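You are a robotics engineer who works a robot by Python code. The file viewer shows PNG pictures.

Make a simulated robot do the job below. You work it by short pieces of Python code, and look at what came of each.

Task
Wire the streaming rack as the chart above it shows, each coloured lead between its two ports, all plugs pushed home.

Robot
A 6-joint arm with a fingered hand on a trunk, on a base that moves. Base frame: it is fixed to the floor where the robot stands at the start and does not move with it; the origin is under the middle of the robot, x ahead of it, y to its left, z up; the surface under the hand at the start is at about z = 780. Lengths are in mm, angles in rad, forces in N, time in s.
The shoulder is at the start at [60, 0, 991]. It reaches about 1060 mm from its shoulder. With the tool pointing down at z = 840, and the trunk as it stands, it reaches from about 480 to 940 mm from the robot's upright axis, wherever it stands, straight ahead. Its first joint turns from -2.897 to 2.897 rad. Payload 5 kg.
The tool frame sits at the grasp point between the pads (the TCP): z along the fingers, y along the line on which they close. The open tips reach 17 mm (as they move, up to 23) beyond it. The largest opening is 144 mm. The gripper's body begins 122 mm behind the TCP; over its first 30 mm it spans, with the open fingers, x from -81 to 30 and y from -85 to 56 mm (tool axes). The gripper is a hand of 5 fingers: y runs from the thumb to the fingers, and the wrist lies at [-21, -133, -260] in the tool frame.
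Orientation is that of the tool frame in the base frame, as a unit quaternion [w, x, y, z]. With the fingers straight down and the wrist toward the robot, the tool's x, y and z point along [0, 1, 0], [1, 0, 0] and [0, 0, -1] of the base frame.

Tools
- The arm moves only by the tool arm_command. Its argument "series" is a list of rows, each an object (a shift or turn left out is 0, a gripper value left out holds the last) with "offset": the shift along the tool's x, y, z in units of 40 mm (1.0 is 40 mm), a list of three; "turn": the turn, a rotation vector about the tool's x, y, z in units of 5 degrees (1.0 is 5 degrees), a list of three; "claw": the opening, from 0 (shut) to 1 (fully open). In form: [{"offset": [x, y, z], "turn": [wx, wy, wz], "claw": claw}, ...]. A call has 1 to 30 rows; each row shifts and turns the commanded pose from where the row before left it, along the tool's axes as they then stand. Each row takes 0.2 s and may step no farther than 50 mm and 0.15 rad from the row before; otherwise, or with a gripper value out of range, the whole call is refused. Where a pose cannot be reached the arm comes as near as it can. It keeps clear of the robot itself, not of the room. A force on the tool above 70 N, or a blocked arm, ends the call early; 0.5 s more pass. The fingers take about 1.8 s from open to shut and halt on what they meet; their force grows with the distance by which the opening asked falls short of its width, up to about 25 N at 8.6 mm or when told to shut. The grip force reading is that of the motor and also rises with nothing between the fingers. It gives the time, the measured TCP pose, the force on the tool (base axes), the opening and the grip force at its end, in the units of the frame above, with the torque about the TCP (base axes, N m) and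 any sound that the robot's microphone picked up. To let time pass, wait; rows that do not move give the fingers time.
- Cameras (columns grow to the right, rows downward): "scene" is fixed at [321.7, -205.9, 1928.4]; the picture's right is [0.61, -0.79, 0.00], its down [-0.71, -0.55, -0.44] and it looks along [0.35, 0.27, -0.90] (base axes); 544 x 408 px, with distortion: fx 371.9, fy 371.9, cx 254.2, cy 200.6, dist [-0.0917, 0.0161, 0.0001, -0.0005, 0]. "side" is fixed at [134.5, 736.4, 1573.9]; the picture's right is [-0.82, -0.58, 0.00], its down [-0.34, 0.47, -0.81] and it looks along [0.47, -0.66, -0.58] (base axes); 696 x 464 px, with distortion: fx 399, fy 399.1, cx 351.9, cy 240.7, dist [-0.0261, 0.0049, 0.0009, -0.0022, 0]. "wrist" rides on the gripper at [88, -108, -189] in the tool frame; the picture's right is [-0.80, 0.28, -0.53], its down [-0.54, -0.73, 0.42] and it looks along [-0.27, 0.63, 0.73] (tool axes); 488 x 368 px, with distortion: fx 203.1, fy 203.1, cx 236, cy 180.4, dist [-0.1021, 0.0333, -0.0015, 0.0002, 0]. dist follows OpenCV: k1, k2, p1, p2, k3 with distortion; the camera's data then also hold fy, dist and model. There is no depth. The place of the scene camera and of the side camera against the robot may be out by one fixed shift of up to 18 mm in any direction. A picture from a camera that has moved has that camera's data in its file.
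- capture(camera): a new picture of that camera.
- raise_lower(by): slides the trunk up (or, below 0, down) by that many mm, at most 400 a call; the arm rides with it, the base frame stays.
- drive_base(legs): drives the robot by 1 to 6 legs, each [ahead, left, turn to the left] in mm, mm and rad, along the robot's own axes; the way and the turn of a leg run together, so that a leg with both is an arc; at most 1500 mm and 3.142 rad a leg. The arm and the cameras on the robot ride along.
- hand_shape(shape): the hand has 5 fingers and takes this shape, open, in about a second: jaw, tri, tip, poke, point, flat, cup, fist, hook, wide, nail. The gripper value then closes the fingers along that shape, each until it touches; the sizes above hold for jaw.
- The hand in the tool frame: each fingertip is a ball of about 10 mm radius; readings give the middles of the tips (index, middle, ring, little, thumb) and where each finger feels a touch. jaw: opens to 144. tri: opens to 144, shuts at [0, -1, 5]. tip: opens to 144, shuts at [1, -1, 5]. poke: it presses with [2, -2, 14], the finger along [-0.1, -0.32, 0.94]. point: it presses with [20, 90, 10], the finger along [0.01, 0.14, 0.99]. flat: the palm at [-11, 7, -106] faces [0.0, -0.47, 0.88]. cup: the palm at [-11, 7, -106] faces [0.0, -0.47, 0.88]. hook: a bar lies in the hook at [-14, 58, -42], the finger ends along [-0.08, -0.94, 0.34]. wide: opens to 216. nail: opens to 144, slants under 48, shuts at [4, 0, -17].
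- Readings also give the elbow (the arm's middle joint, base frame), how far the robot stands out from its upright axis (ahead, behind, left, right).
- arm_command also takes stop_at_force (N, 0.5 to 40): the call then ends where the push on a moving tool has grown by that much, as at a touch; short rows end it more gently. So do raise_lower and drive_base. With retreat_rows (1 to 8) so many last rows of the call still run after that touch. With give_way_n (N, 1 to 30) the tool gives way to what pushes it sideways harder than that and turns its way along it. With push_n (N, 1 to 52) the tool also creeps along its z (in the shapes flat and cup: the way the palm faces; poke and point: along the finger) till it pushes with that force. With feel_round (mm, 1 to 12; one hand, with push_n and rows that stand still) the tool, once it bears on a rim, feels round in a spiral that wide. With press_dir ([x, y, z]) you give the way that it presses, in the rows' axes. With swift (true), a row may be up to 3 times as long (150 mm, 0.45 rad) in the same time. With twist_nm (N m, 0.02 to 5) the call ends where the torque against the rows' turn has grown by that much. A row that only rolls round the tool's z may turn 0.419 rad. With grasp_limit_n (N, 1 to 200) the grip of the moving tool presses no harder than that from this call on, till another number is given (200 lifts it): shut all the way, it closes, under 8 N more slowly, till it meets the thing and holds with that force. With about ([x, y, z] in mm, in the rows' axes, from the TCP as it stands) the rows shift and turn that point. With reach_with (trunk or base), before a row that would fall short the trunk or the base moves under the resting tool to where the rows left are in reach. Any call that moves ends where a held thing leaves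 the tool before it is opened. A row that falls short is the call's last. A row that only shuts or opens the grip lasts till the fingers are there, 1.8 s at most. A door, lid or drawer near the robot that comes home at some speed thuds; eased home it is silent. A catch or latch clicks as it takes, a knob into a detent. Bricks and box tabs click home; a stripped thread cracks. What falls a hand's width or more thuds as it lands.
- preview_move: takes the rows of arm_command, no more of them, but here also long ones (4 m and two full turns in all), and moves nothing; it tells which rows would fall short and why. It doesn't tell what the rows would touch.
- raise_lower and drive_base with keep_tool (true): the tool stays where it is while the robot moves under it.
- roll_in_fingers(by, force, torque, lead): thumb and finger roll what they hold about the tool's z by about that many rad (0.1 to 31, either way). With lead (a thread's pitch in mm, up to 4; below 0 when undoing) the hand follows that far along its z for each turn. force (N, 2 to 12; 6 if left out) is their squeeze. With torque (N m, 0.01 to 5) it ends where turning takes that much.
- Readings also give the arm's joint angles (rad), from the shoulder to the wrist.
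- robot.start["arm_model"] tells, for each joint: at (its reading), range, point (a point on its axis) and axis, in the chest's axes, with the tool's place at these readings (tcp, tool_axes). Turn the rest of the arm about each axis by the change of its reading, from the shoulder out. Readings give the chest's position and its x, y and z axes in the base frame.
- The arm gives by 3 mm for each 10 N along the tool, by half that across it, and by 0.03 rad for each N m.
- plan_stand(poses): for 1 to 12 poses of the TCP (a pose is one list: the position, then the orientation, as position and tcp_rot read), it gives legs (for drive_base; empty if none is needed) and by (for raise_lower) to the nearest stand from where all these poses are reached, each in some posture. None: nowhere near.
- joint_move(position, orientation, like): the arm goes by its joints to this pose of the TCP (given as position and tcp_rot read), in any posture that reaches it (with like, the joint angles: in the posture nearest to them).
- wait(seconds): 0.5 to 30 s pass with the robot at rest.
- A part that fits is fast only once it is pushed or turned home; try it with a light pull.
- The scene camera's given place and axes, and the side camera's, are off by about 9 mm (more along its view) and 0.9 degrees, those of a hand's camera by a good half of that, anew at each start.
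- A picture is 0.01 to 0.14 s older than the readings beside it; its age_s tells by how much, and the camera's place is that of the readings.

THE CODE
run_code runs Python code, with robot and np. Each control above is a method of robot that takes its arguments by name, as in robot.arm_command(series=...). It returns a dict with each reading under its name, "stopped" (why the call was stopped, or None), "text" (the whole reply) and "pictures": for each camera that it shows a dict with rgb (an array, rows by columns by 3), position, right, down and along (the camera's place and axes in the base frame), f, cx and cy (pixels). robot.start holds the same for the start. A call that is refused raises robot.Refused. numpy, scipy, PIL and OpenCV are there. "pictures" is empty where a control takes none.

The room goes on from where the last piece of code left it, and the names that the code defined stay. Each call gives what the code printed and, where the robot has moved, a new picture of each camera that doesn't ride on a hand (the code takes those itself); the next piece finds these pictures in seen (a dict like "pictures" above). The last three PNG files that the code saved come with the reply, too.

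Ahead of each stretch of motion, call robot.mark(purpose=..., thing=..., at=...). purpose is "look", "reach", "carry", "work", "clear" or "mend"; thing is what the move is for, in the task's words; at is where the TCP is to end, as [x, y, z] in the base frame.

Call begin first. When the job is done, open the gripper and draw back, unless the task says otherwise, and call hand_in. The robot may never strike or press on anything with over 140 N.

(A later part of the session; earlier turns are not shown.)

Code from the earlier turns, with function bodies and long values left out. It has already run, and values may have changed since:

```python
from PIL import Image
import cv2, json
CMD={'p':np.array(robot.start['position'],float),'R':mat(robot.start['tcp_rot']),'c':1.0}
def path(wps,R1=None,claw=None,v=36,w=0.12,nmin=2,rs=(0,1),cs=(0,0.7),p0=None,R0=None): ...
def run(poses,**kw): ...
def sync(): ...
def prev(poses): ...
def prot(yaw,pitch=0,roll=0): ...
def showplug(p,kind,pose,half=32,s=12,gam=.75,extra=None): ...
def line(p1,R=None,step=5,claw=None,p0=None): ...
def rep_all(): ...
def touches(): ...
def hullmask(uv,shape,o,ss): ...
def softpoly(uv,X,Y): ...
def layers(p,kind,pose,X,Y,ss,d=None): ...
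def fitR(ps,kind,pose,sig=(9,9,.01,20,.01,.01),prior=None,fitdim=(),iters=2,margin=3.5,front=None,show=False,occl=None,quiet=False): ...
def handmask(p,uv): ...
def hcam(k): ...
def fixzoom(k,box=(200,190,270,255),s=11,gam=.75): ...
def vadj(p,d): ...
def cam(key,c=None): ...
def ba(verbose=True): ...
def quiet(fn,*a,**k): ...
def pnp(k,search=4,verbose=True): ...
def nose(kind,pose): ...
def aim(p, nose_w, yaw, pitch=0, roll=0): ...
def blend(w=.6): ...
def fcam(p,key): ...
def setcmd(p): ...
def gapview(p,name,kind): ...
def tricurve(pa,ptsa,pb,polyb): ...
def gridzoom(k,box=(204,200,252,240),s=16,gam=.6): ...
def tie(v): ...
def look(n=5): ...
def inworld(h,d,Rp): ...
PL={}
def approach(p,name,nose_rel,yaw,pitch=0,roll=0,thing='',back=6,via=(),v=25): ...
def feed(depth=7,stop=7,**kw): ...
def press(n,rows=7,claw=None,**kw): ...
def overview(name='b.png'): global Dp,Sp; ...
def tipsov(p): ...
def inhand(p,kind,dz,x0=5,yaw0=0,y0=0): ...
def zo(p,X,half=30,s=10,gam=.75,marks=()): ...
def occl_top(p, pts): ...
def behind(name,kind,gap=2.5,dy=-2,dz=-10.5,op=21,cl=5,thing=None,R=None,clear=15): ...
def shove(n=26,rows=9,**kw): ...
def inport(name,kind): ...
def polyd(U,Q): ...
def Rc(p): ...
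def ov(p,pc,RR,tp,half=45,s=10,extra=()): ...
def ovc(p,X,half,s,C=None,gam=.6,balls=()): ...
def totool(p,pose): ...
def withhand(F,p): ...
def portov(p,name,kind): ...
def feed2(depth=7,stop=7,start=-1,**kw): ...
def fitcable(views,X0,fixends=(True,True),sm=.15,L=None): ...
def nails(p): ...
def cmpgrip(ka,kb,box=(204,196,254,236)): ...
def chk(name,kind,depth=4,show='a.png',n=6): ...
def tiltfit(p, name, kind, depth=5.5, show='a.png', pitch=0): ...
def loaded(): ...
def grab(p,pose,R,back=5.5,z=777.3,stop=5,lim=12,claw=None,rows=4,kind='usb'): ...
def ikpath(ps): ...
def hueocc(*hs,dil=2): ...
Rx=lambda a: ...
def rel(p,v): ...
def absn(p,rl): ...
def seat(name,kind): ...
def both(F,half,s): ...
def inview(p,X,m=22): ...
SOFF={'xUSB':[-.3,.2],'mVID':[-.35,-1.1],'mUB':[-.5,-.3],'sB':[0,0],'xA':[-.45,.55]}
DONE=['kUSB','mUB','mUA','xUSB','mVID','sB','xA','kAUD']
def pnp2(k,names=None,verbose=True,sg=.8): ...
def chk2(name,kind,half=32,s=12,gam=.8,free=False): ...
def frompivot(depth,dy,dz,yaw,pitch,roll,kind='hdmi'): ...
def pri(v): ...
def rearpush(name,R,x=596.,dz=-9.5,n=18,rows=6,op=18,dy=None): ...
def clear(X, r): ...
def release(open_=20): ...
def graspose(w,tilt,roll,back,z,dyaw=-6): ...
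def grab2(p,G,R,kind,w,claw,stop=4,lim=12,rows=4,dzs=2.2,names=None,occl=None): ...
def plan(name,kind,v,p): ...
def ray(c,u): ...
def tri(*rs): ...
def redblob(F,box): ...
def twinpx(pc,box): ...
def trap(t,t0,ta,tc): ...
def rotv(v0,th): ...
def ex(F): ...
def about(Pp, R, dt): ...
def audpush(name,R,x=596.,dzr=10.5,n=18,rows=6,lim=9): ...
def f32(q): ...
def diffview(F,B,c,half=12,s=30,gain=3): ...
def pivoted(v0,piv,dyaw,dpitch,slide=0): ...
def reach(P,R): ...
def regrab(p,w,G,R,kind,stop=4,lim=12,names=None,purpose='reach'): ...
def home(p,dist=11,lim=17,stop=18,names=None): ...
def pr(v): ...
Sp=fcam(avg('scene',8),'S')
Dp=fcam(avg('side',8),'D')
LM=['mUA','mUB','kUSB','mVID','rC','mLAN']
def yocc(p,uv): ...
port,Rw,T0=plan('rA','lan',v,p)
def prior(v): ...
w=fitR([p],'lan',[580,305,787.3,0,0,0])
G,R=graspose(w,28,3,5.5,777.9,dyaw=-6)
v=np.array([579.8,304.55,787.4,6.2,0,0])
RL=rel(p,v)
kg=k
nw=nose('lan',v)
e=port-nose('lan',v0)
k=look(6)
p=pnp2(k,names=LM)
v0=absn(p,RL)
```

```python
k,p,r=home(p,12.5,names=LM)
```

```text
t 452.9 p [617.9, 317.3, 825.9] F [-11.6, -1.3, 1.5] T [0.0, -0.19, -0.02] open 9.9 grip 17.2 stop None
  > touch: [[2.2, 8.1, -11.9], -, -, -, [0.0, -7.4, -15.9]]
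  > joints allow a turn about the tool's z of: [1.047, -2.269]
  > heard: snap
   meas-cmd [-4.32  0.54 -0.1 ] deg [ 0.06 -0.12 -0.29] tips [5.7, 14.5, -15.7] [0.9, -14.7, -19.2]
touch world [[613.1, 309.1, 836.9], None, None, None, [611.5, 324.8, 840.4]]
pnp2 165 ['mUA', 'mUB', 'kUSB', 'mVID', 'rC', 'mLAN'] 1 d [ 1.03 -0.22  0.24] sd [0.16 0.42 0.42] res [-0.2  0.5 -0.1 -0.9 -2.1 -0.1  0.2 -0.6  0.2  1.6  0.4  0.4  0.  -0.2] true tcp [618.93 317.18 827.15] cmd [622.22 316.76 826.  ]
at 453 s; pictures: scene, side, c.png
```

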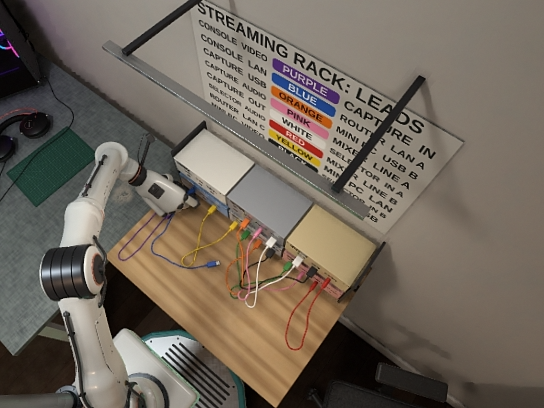

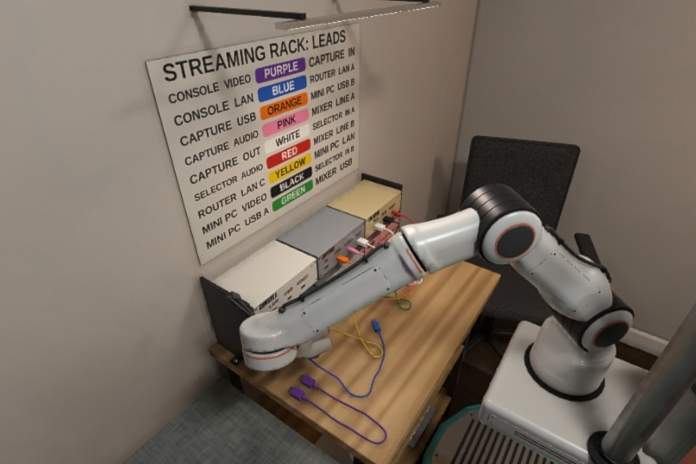

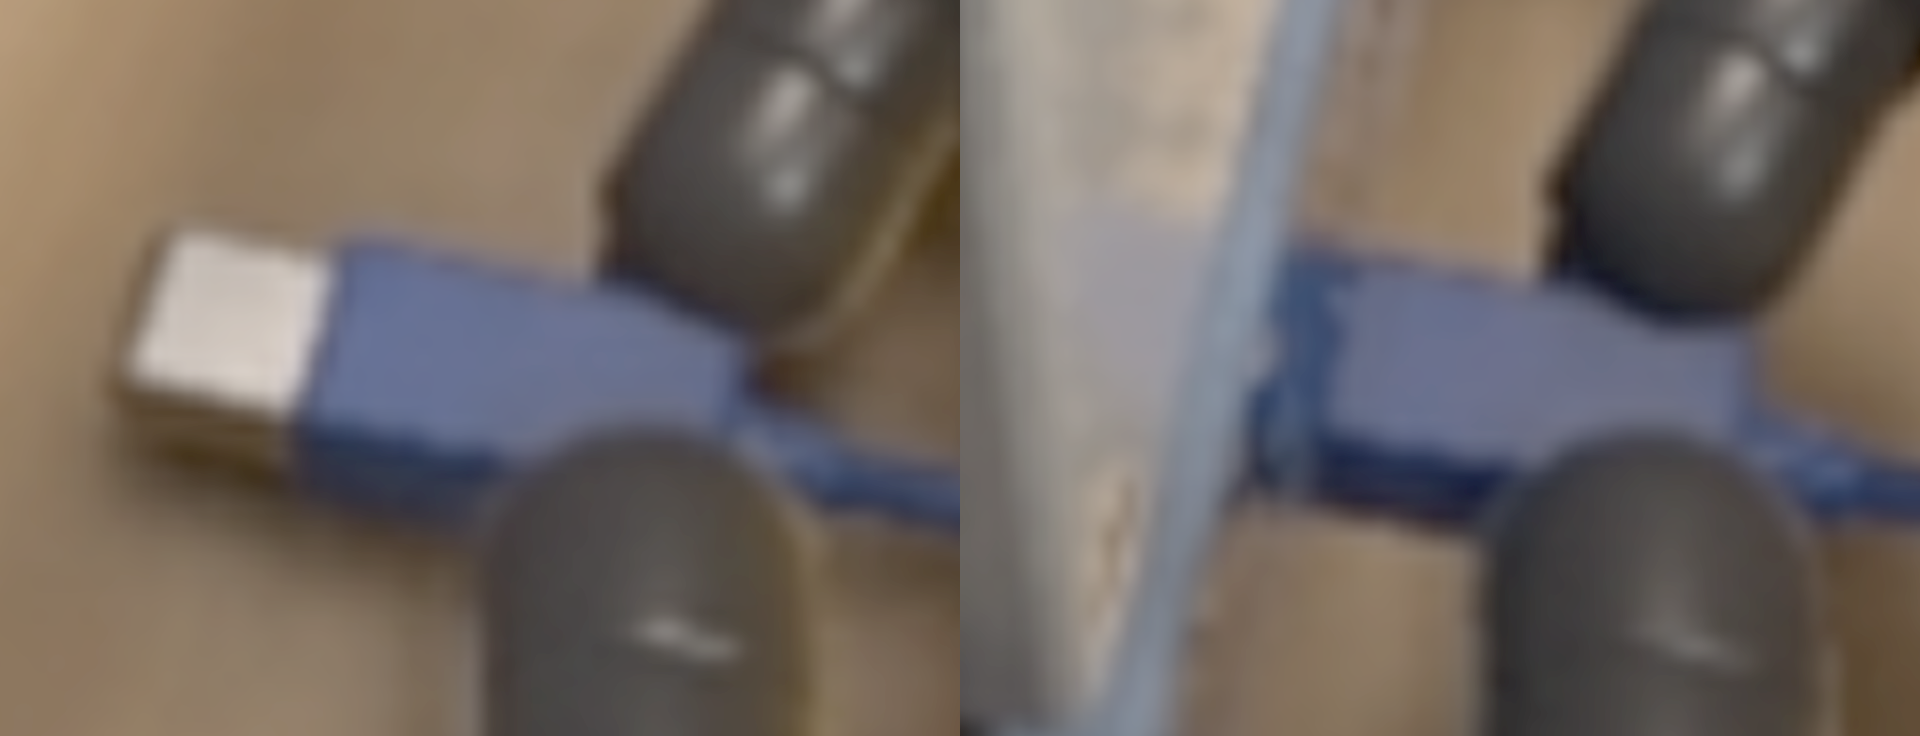

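```python
DONE.append('rA'); SOFF['rA']=[-.4,0]
overview()
wb2=fitR([Sp],'lan',[495,110,787.3,-40,0,0]); wb2=fitR([Sp,Dp],'lan',wb2)
Image.fromarray(np.vstack([showplug(q,'lan',wb2,half=16,s=20) for q in (Sp,Dp)])).save('a.png')
```

```text
lan pose [489.34 114.6  787.3  -39.55   0.    -0.  ] sd [0.1  0.1  0.01 0.35 0.01 0.01] rms 0.66 {}
lan pose [489.38 114.66 787.3  -38.9    0.     0.  ] sd [0.08 0.08 0.01 0.28 0.01 0.01] rms 0.90 {}
at 453 s; pictures: b.png, a.png
```

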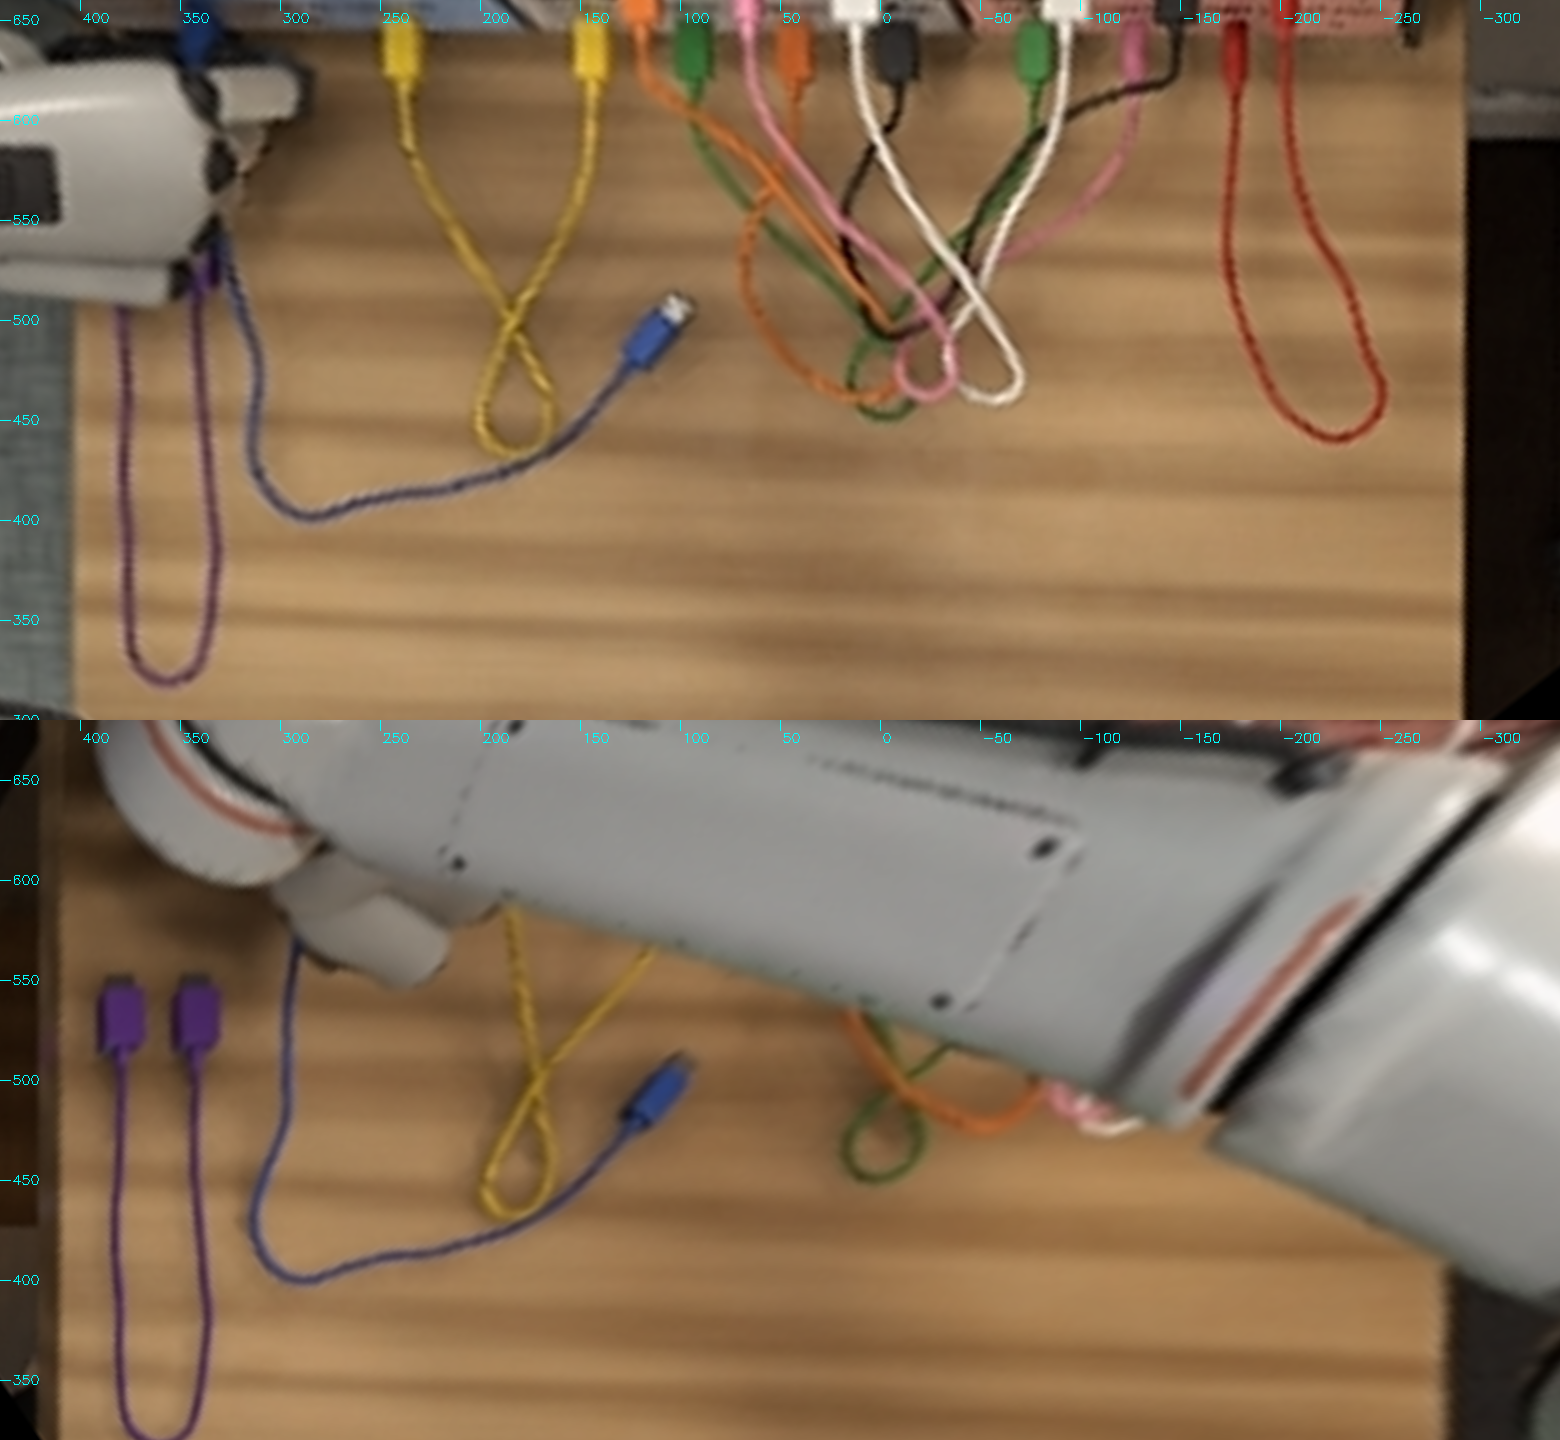

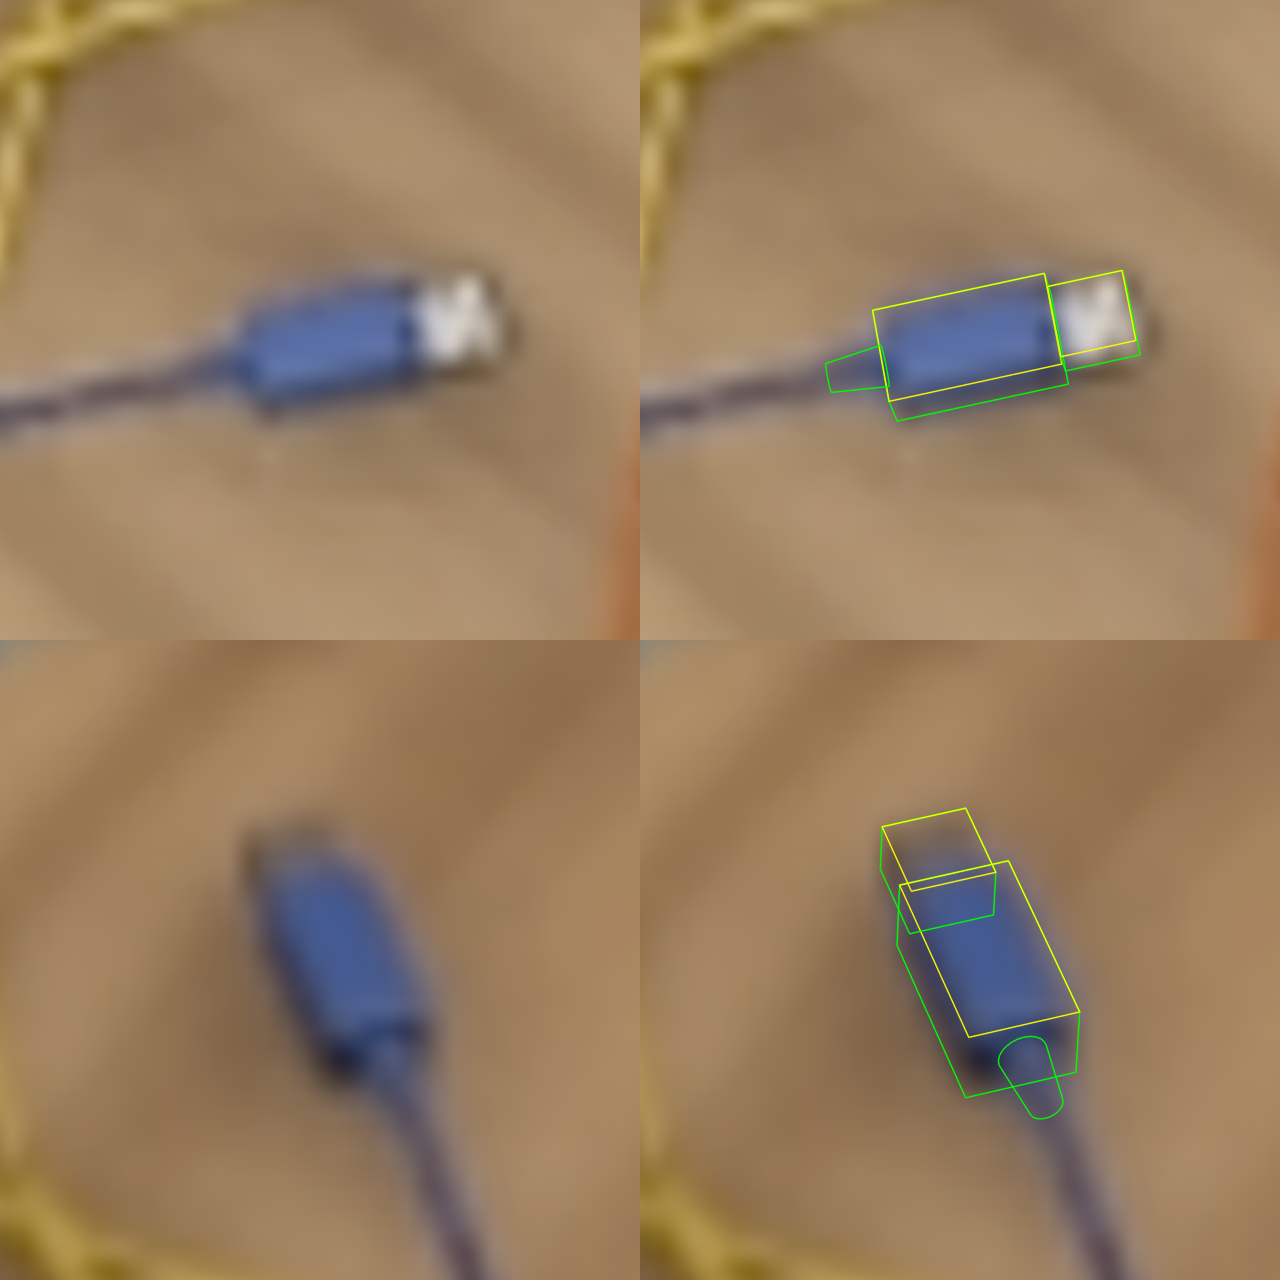

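```python
w=np.array([529.6,380.4,786.9,1.3,0,0]); G,R=graspose(w,28,-5,11,780,dyaw=-6); print(G)
ps=release(24); Q=ps[-1][0]; R0=ps[-1][1]
ps1=path([Q+[-10,1,18],[560,350,850],G+[-2,0,24]],R,v=28,p0=Q,R0=R0,rs=(.15,.95))
print(len(ps1),min(clear(a+b@[88,-108,-189],22) for a,b,c in ps1),min(clear(a+b@[-21,-133,-260],60) for a,b,c in ps1))
ikpath(ps+ps1); prev(ps+ps1+line(G,R,step=10,p0=ps1[-1][0]))
```

```text
[518.63 378.83 780.  ]
7 63.64697987460332 130.09387969812394
max err 5.623380684432691e-12
every row is in reach
fingertips at the last pose, as now bent (base frame): [[514.0, 365.0, 798.0], [468.0, 391.0, 848.0], [443.0, 396.0, 844.0], [426.0, 399.0, 842.0], [511.0, 395.0, 796.0]]
at 453 s; pictures: scene, side
```

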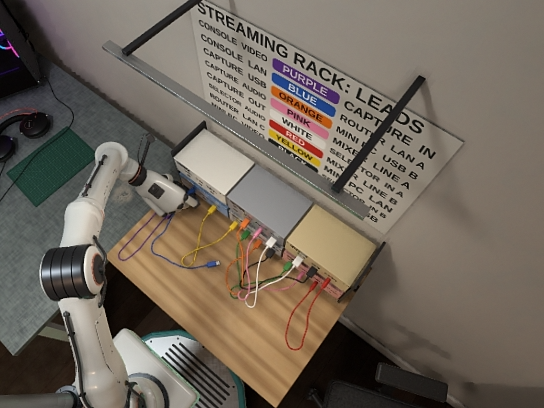

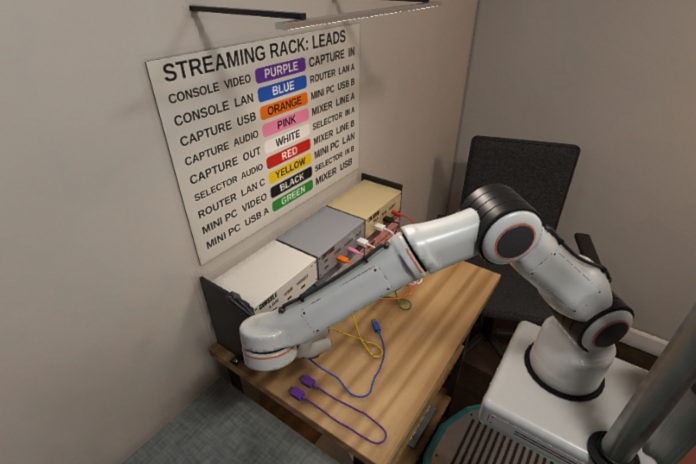

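```python
robot.mark(purpose='clear',thing=PL['thing'],at=[float(x) for x in ps1[1][0]])
r=run(ps+ps1[:2],grasp_limit_n=12)
PL['thing']='purple lead, first plug'
robot.mark(purpose='reach',thing=PL['thing'],at=[float(x) for x in G])
r=run(ps1[2:]); touches()
LM=['mUA','mUB','kUSB','mVID','rC','mLAN','rA']
k=look(8); p=pnp2(k,names=LM); v=fitR([p],'hdmi',w); wp1=fitR([p],'hdmi',[530.6,343.3,786.9,1.4,0,0])
Image.fromarray(showplug(p,'hdmi',v,half=36,s=10)).save('a.png')
Image.fromarray(cv2.resize(p['rgb'],None,fx=2.5,fy=2.5,interpolation=cv2.INTER_CUBIC)).save('c.png')
```

```text
t 454.4 p [587.6, 324.8, 849.2] F [0.0, -0.2, -0.3] T [0.03, -0.01, 0.01] open 23.6 grip 0.1 stop None
  > joints allow a turn about the tool's z of: [1.047, -2.443]
   meas-cmd [-0.72  0.57  0.16] deg [-0.14  0.27  0.46] tips [3.5, 22.7, -16.5] [2.6, -22.2, -18.1]
t 455.9 p [516.1, 376.5, 803.1] F [-0.3, -0.8, -0.3] T [-0.02, -0.06, -0.03] open 24.4 grip 0.1 stop None
  > joints allow a turn about the tool's z of: [0.873, -2.793]
   meas-cmd [-0.53 -2.33 -0.9 ] deg [-0.4   0.05  0.28] tips [3.5, 22.7, -16.5] [2.6, -22.2, -18.1]
pnp2 166 ['mUA', 'mUB', 'mVID', 'rC', 'mLAN', 'rA'] 9 d [1.74 0.64 0.27] sd [0.26 0.26 0.17] res [-1.4  0.7 -0.8 -0.3  0.8 -0.6 -1.2  0.8 -0.3  0.8  1.8  1.1 -0.4  0.3 -0.4  0.2 -0.2  0.2  0.6 -0.  -0.1 -0.8  0.1 -0.2 -0.2 -0.2  0.2 -0.3  0.4 -0.2] true tcp [517.38 376.08 803.6 ] cmd [516.63 378.83 804.  ]
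hdmi pose [529.68 379.77 786.9    3.5    0.    -0.  ] sd [0.05 0.04 0.01 0.21 0.01 0.01] rms 0.96 {}
hdmi pose [529.77 342.78 786.9    1.79   0.    -0.  ] sd [0.05 0.04 0.01 0.19 0.01 0.01] rms 1.33 {}
at 456 s; pictures: scene, side, a.png, c.png
```

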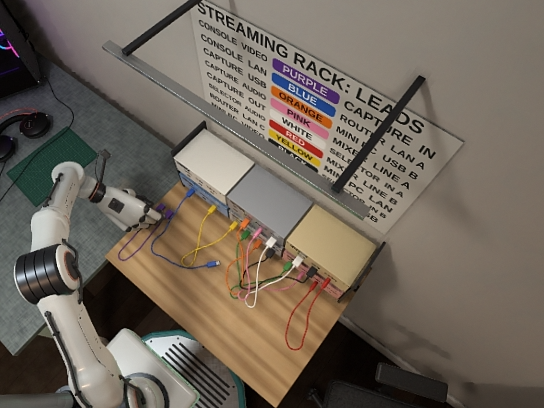

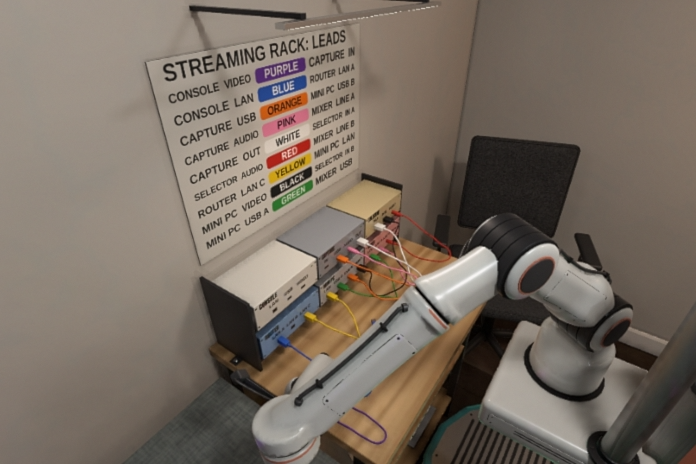

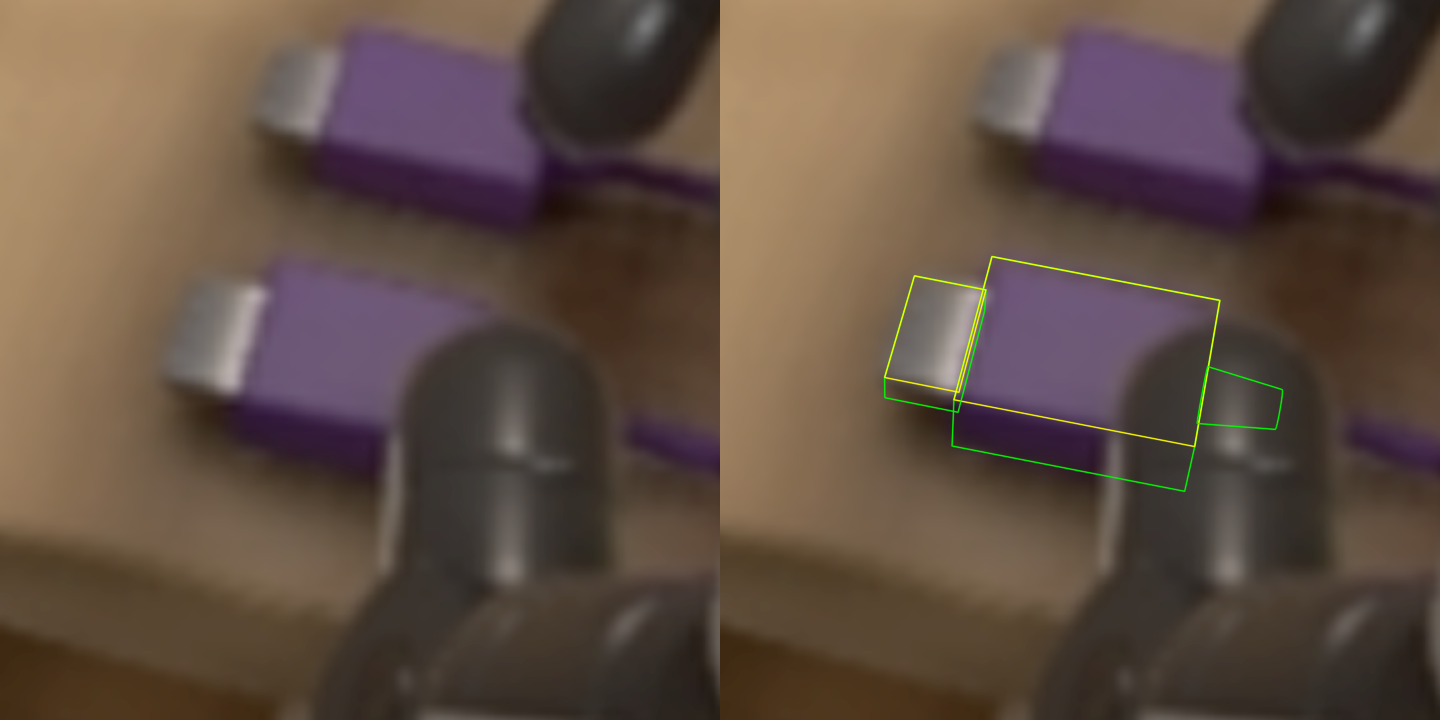

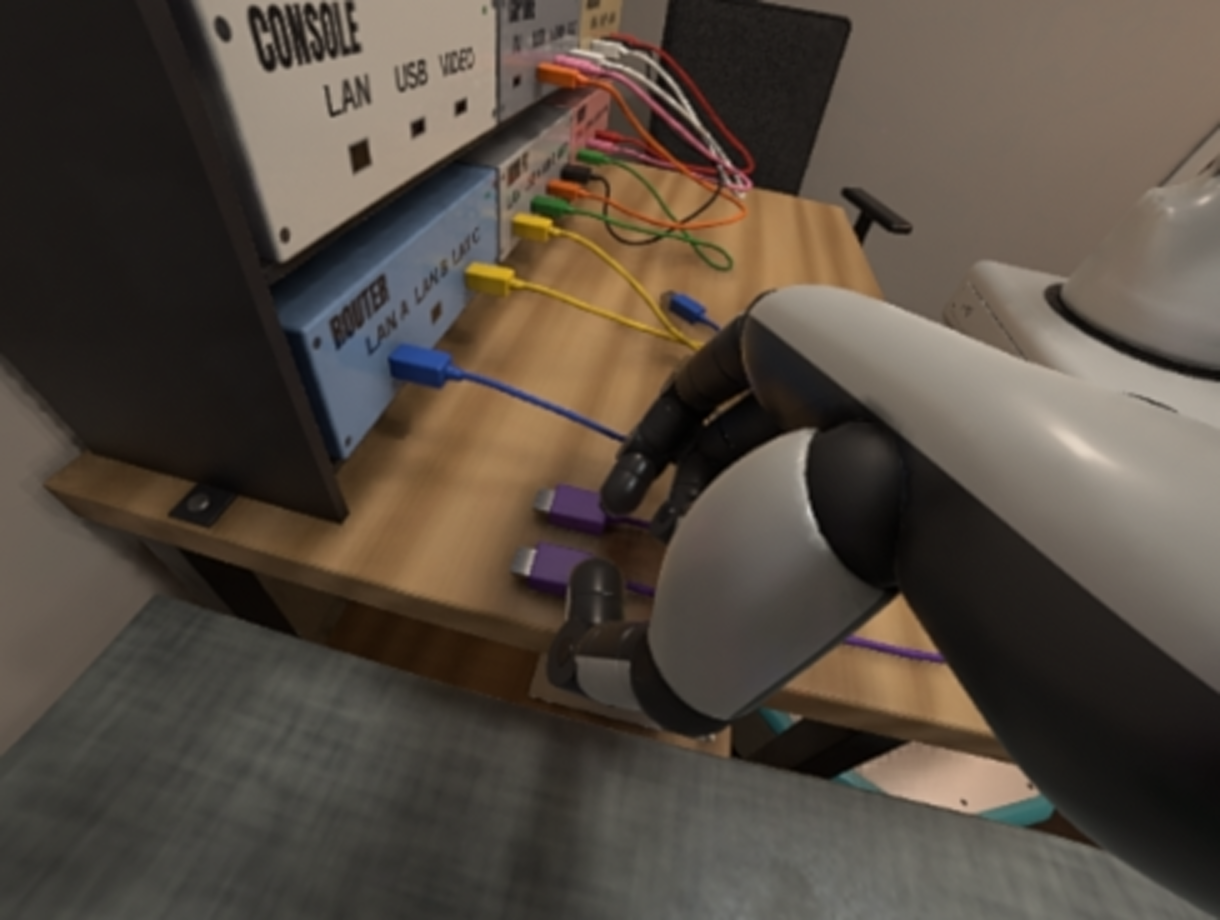

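```python
w=np.array([529.5,380.0,786.9,1.8,0,0]); G,R=graspose(w,28,-6,10.3,779.8,dyaw=-7); print(G)
out=grab2(p,G,R,'hdmi',w,22/140,names=LM)
if out: k,p,v=out
```

```text
[519.25 378.21 779.8 ]
t 457.8 p [517.0, 380.9, 779.9] F [0.1, 0.1, 0.8] T [0.03, 0.01, 0.0] open 23.5 grip 0.1 stop None
  > joints allow a turn about the tool's z of: [0.873, -2.793]
   meas-cmd [-2.25  2.69  0.1 ] deg [ 0.21  0.27 -0.04] tips [4.1, 22.1, -15.7] [2.6, -22.2, -18.1]
t 459.1 p [517.1, 381.3, 780.7] F [-0.3, 0.0, 1.7] T [-0.01, 0.02, -0.01] open 13.1 grip 5.2 stop None
  > mean force: [0.05, -0.25, 1.03]
  > touch: [[4.8, 9.0, -7.8], -, -, -, [1.8, -11.1, -8.5]]
  > joints allow a turn about the tool's z of: [0.873, -2.793]
   meas-cmd [-2.15  3.09  0.9 ] deg [0.18 0.27 0.07] tips [4.2, 15.0, -15.9] [3.4, -18.8, -17.5]
touch world [[516.9, 373.3, 790.7], None, None, None, [515.7, 393.4, 787.9]]
pnp2 167 ['mUA', 'mUB', 'mVID', 'rC', 'mLAN', 'rA'] 8 d [ 1.16 -0.7   0.73] sd [0.31 0.35 0.2 ] res [-1.4  0.7 -1.5  0.3  0.4  0.6 -1.6  1.  -0.4  0.7  1.9  1.1 -0.7  0.2 -0.3 -0.2  0.2 -0.6  0.2 -0.1  0.2 -0.9 -0.2 -0.6  0.8 -0.6  0.3 -0.2] true tcp [519.08 380.33 780.83] cmd [519.25 378.21 779.8 ]
hdmi pose [531.43 383.48 786.9    6.09  -0.     0.  ] sd [0.04 0.03 0.01 0.17 0.01 0.01] rms 1.16 {}
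tcp in plug [-12.61  -1.82  -6.07] nails [array([-13.59,  -8.91,   2.76]), array([-10.92,   9.65,   1.  ])]
at 459 s; pictures: scene, side, a.png
```

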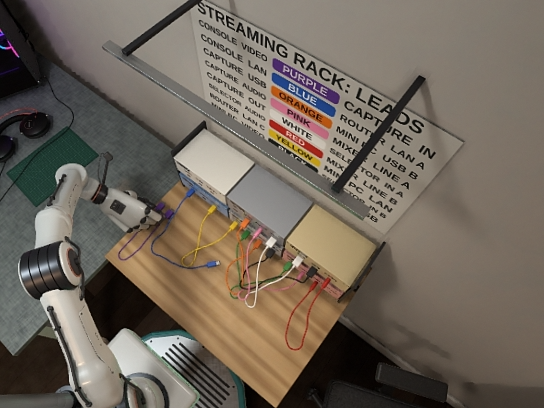

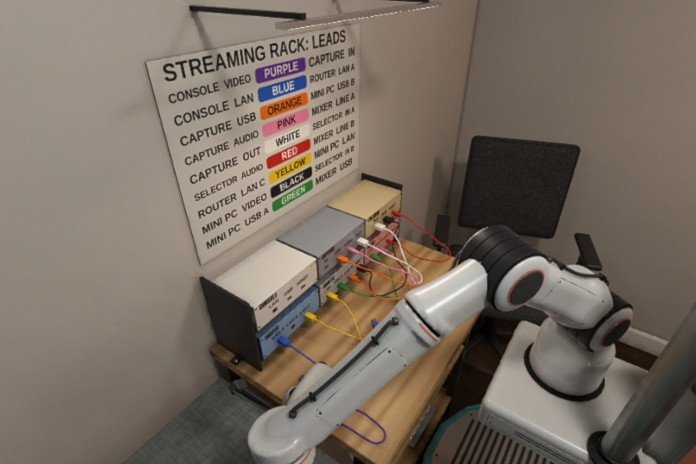

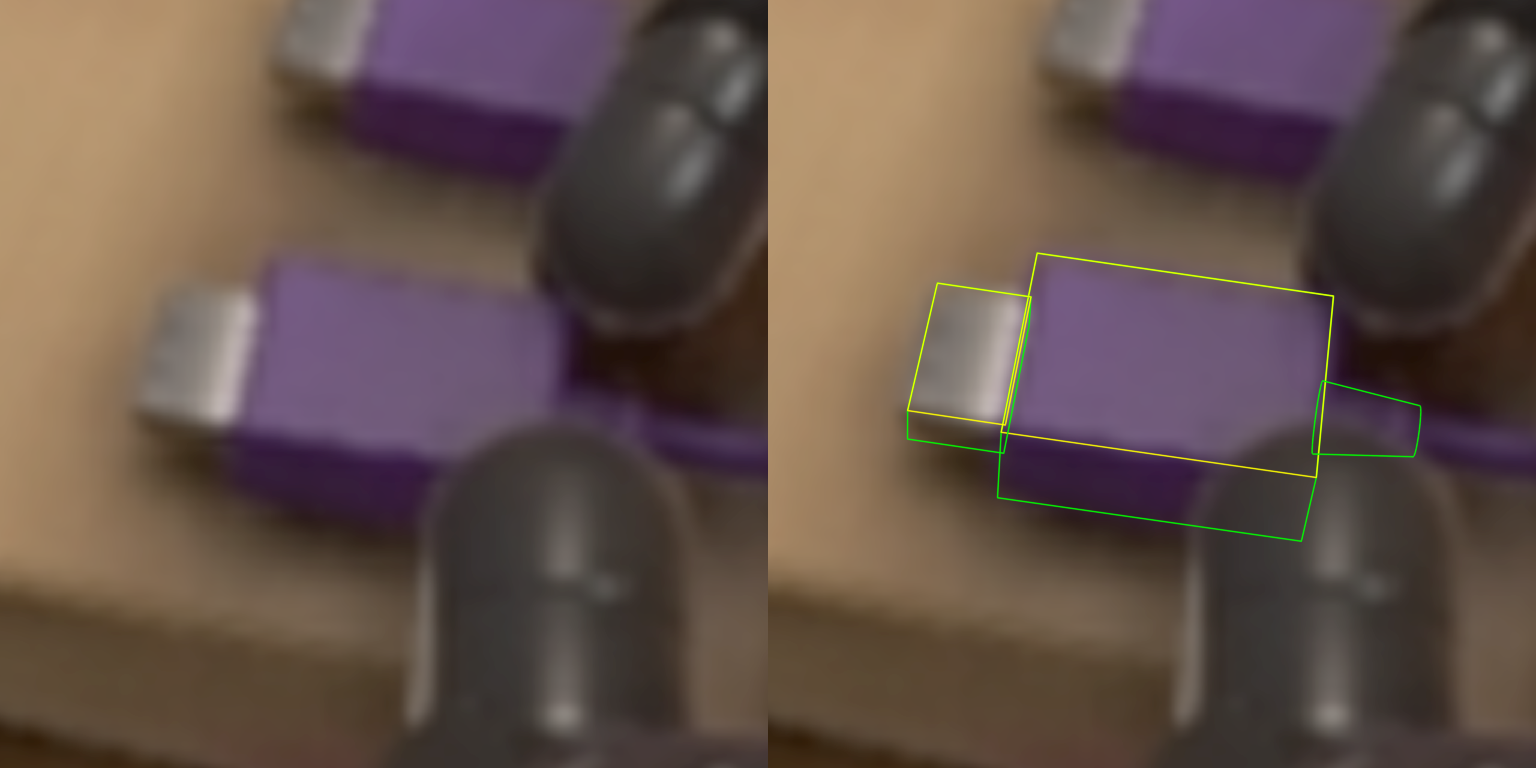

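```python
w=v.copy(); w[3]=5.3; G,R=graspose(w,28,-5.5,8.3,779.4,dyaw=-6); print(G)
setcmd(p); robot.mark(purpose='mend',thing=PL['thing'],at=[float(x) for x in G])
P0=CMD['p'].copy(); R0=CMD['R'].copy()
r=run([(P0,R0,19/140)]+line(G,R,step=2.7),stop_at_force=4); touches()
if r['stopped']: sync()
r=run([(CMD['p'],CMD['R'],0.)]*4,grasp_limit_n=12); touches()
k=look(6); p=pnp2(k,names=LM); v=fitR([p],'hdmi',w); print('tcp in plug',prot(v[3]).T@(p['tcp']-v[:3]),'nails',[prot(v[3]).T@(x-v[:3]) for x in nails(p)])
Image.fromarray(showplug(p,'hdmi',v,half=32,s=12)).save('a.png')
```

```text
[523.29 381.33 779.4 ]
t 460.7 p [520.6, 381.7, 778.5] F [-0.6, 0.4, 1.2] T [0.06, -0.03, -0.01] open 20.6 grip 0.2 stop None
  > touch: [[2.5, 31.9, -10.2], -, -, -, -]
  > joints allow a turn about the tool's z of: [0.873, -2.618]
   meas-cmd [-2.69  0.37 -0.9 ] deg [-0.15 -0.22  0.02] tips [3.7, 20.1, -16.2] [2.8, -21.0, -18.1]
touch world [[517.5, 351.0, 791.7], None, None, None, None]
t 462.4 p [520.5, 381.8, 778.6] F [-0.7, 0.8, 2.5] T [0.03, 0.02, 0.01] open 15.5 grip 12.3 stop None
  > mean force: [-0.14, 0.05, 1.02]
  > touch: [[1.8, 10.4, -11.7], -, -, -, [-0.2, -8.8, -10.6]]
  > joints allow a turn about the tool's z of: [0.873, -2.618]
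   meas-cmd [-2.79  0.47 -0.8 ] deg [-0.04 -0.22  0.05] tips [4.6, 17.6, -17.1] [2.6, -18.6, -18.1]
touch world [[516.3, 372.6, 790.7], None, None, None, [515.3, 391.5, 786.9]]
pnp2 168 ['mUA', 'mUB', 'mVID', 'rC', 'mLAN', 'rA'] 8 d [ 1.43 -0.29  0.26] sd [0.31 0.33 0.19] res [-1.1  0.5 -0.6  0.5  0.5  1.2 -1.3  0.6 -0.8  0.5  1.7  0.8 -0.7  0.1 -0.8 -0.1 -0.3 -0.5  0.2 -0.2  0.5 -1.1  0.1 -0.4  0.6 -0.6  0.5  0. ] true tcp [523.02 382.1  779.25] cmd [523.29 381.33 779.4 ]
hdmi pose [531.72 383.18 786.91   6.73  -0.    -0.  ] sd [0.04 0.04 0.01 0.18 0.01 0.01] rms 1.12 {}
tcp in plug [-8.76 -0.05 -7.65] nails [array([-9.88, -9.65,  2.63]), array([-8.9 , 11.41, -0.35])]
at 462 s; pictures: scene, side, a.png
```

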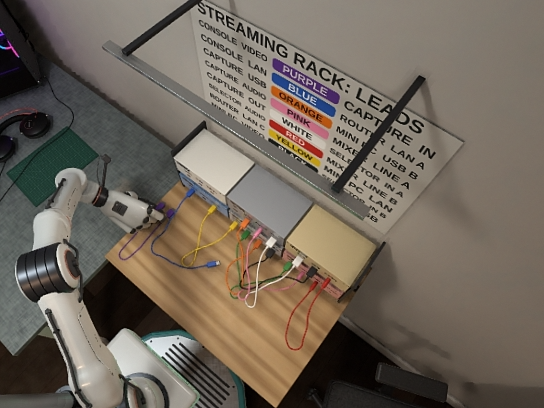

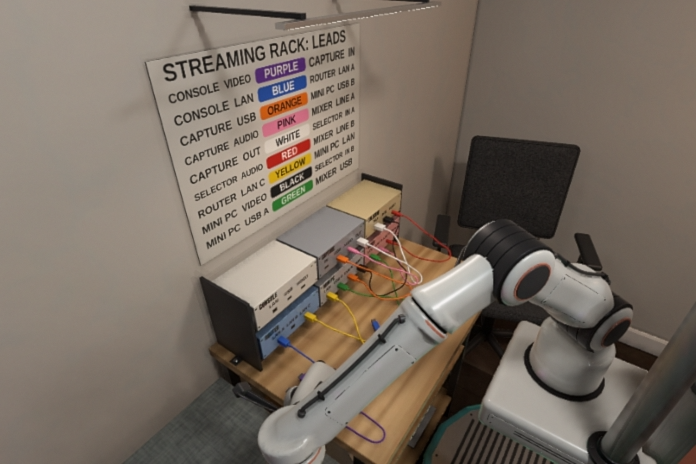

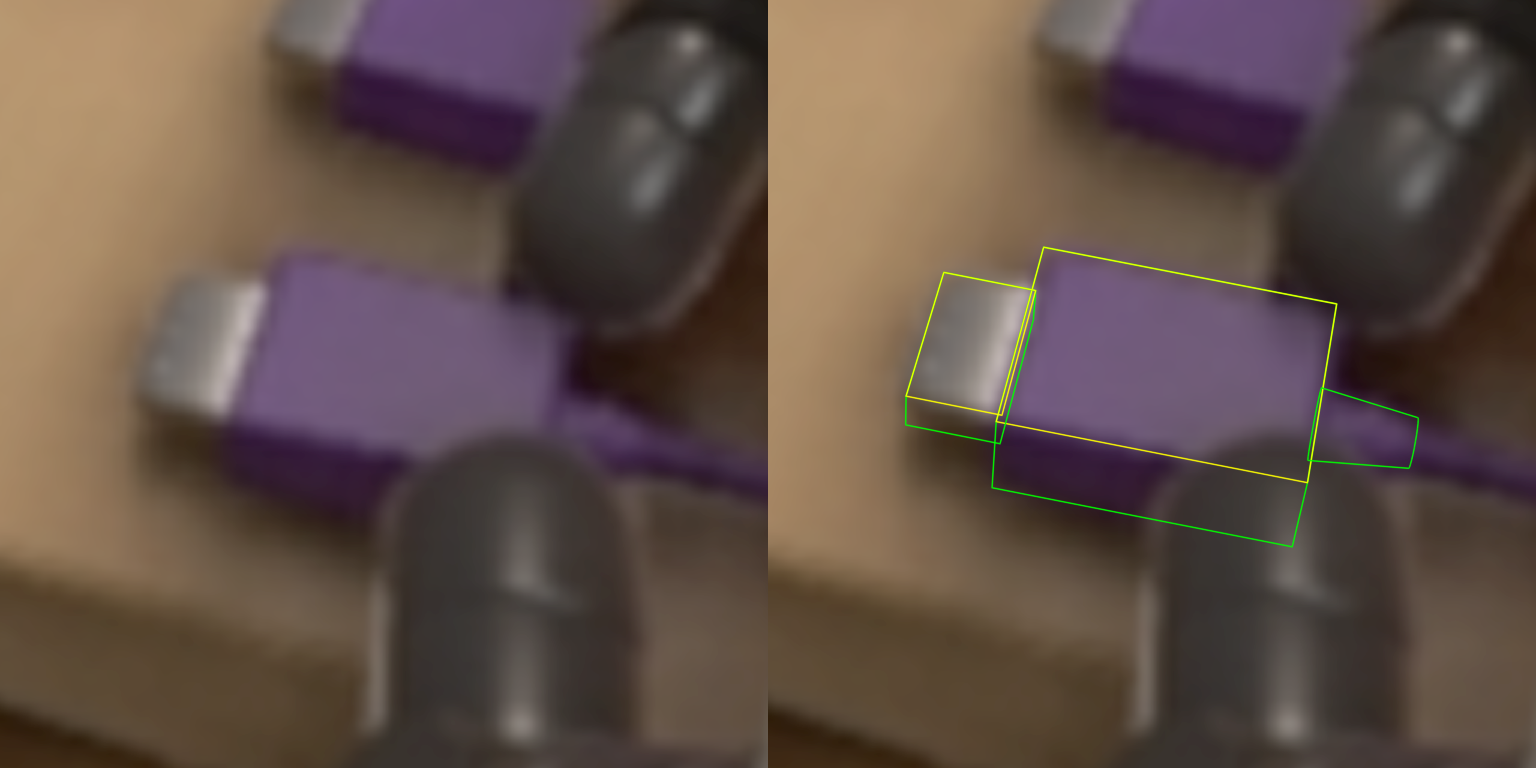

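```python
v[3]=6.2; RL=rel(p,v); kg=k
port,Rw,T0=plan('kIN','hdmi',v,p); print(port,T0,port-T0)
setcmd(p); robot.mark(purpose='carry',thing=PL['thing'],at=[float(x) for x in T0])
P0=CMD['p'].copy()
ps0=line(P0+[0,0,8],CMD['R'],step=4)
ps=path([P0+[-3,-6,34],[497,320,858],[482,230,898],[510,150,925],[560,129,926],T0-[13,0,0]],Rw,v=28,rs=(.15,.8),p0=ps0[-1][0])
print([round(clear(a+b@[88,-108,-189],22)) for a,b,c in ps], clear(T0+[15,0,0]+Rw@[88,-108,-189],22)); ikpath(ps0+ps); print(len(ps))
r=run(ps0+ps); touches()
LM=['mUA','mUB','kUSB','mVID','rC','mLAN','kAUD','kOUT']
k=look(8); p=pnp2(k,names=LM); v0=absn(p,RL); cmpgrip(kg,k,box=(200,190,260,236)); print(v0,nose('hdmi',v0))
Image.fromarray(showplug(p,'hdmi',v0,half=40,s=10,extra=portov(p,'kIN','hdmi'))).save('a.png')
```

```text
[635.15 128.81 929.97] [604.19 128.82 922.31] [30.96 -0.01  7.65]
[158, 159, 159, 158, 157, 157, 160, 164, 170, 174, 174, 172, 165, 152, 139, 131, 125, 124] 118.63393185867363
max err 1.4009484919716605e-11
18
t 466.9 p [589.6, 128.6, 921.1] F [0.6, 0.2, -0.1] T [0.04, -0.01, -0.02] open 14.0 grip 11.7 stop None
  > touch: [[1.8, 11.1, -10.9], -, -, -, [-2.1, -8.9, -8.9]]
  > joints allow a turn about the tool's z of: [1.396, -2.094]
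   meas-cmd [-1.59 -0.22 -1.21] deg [-0.12  0.12 -0.08] tips [4.2, 18.0, -15.8] [2.9, -17.3, -18.5]
touch world [[584.7, 119.1, 932.6], None, None, None, [584.7, 138.8, 927.0]]
pnp2 169 ['mUA', 'mUB', 'kUSB', 'rC', 'mLAN', 'kAUD', 'kOUT'] 1 d [ 0.92 -0.55 -0.04] sd [0.22 0.32 0.47] res [-0.1  0.8  0.7  0.8 -1.1  0.6 -1.1  0.7 -0.6  0.9  1.4 -0.7 -1.1 -1.7  0.9 -2.6] true tcp [590.35 127.49 921.36] cmd [591.19 128.82 922.31]
[599.14 127.56 928.97  -0.39  -0.24   0.01] [621.34 127.41 928.88]
at 467 s; pictures: scene, side, c.png, a.png
```

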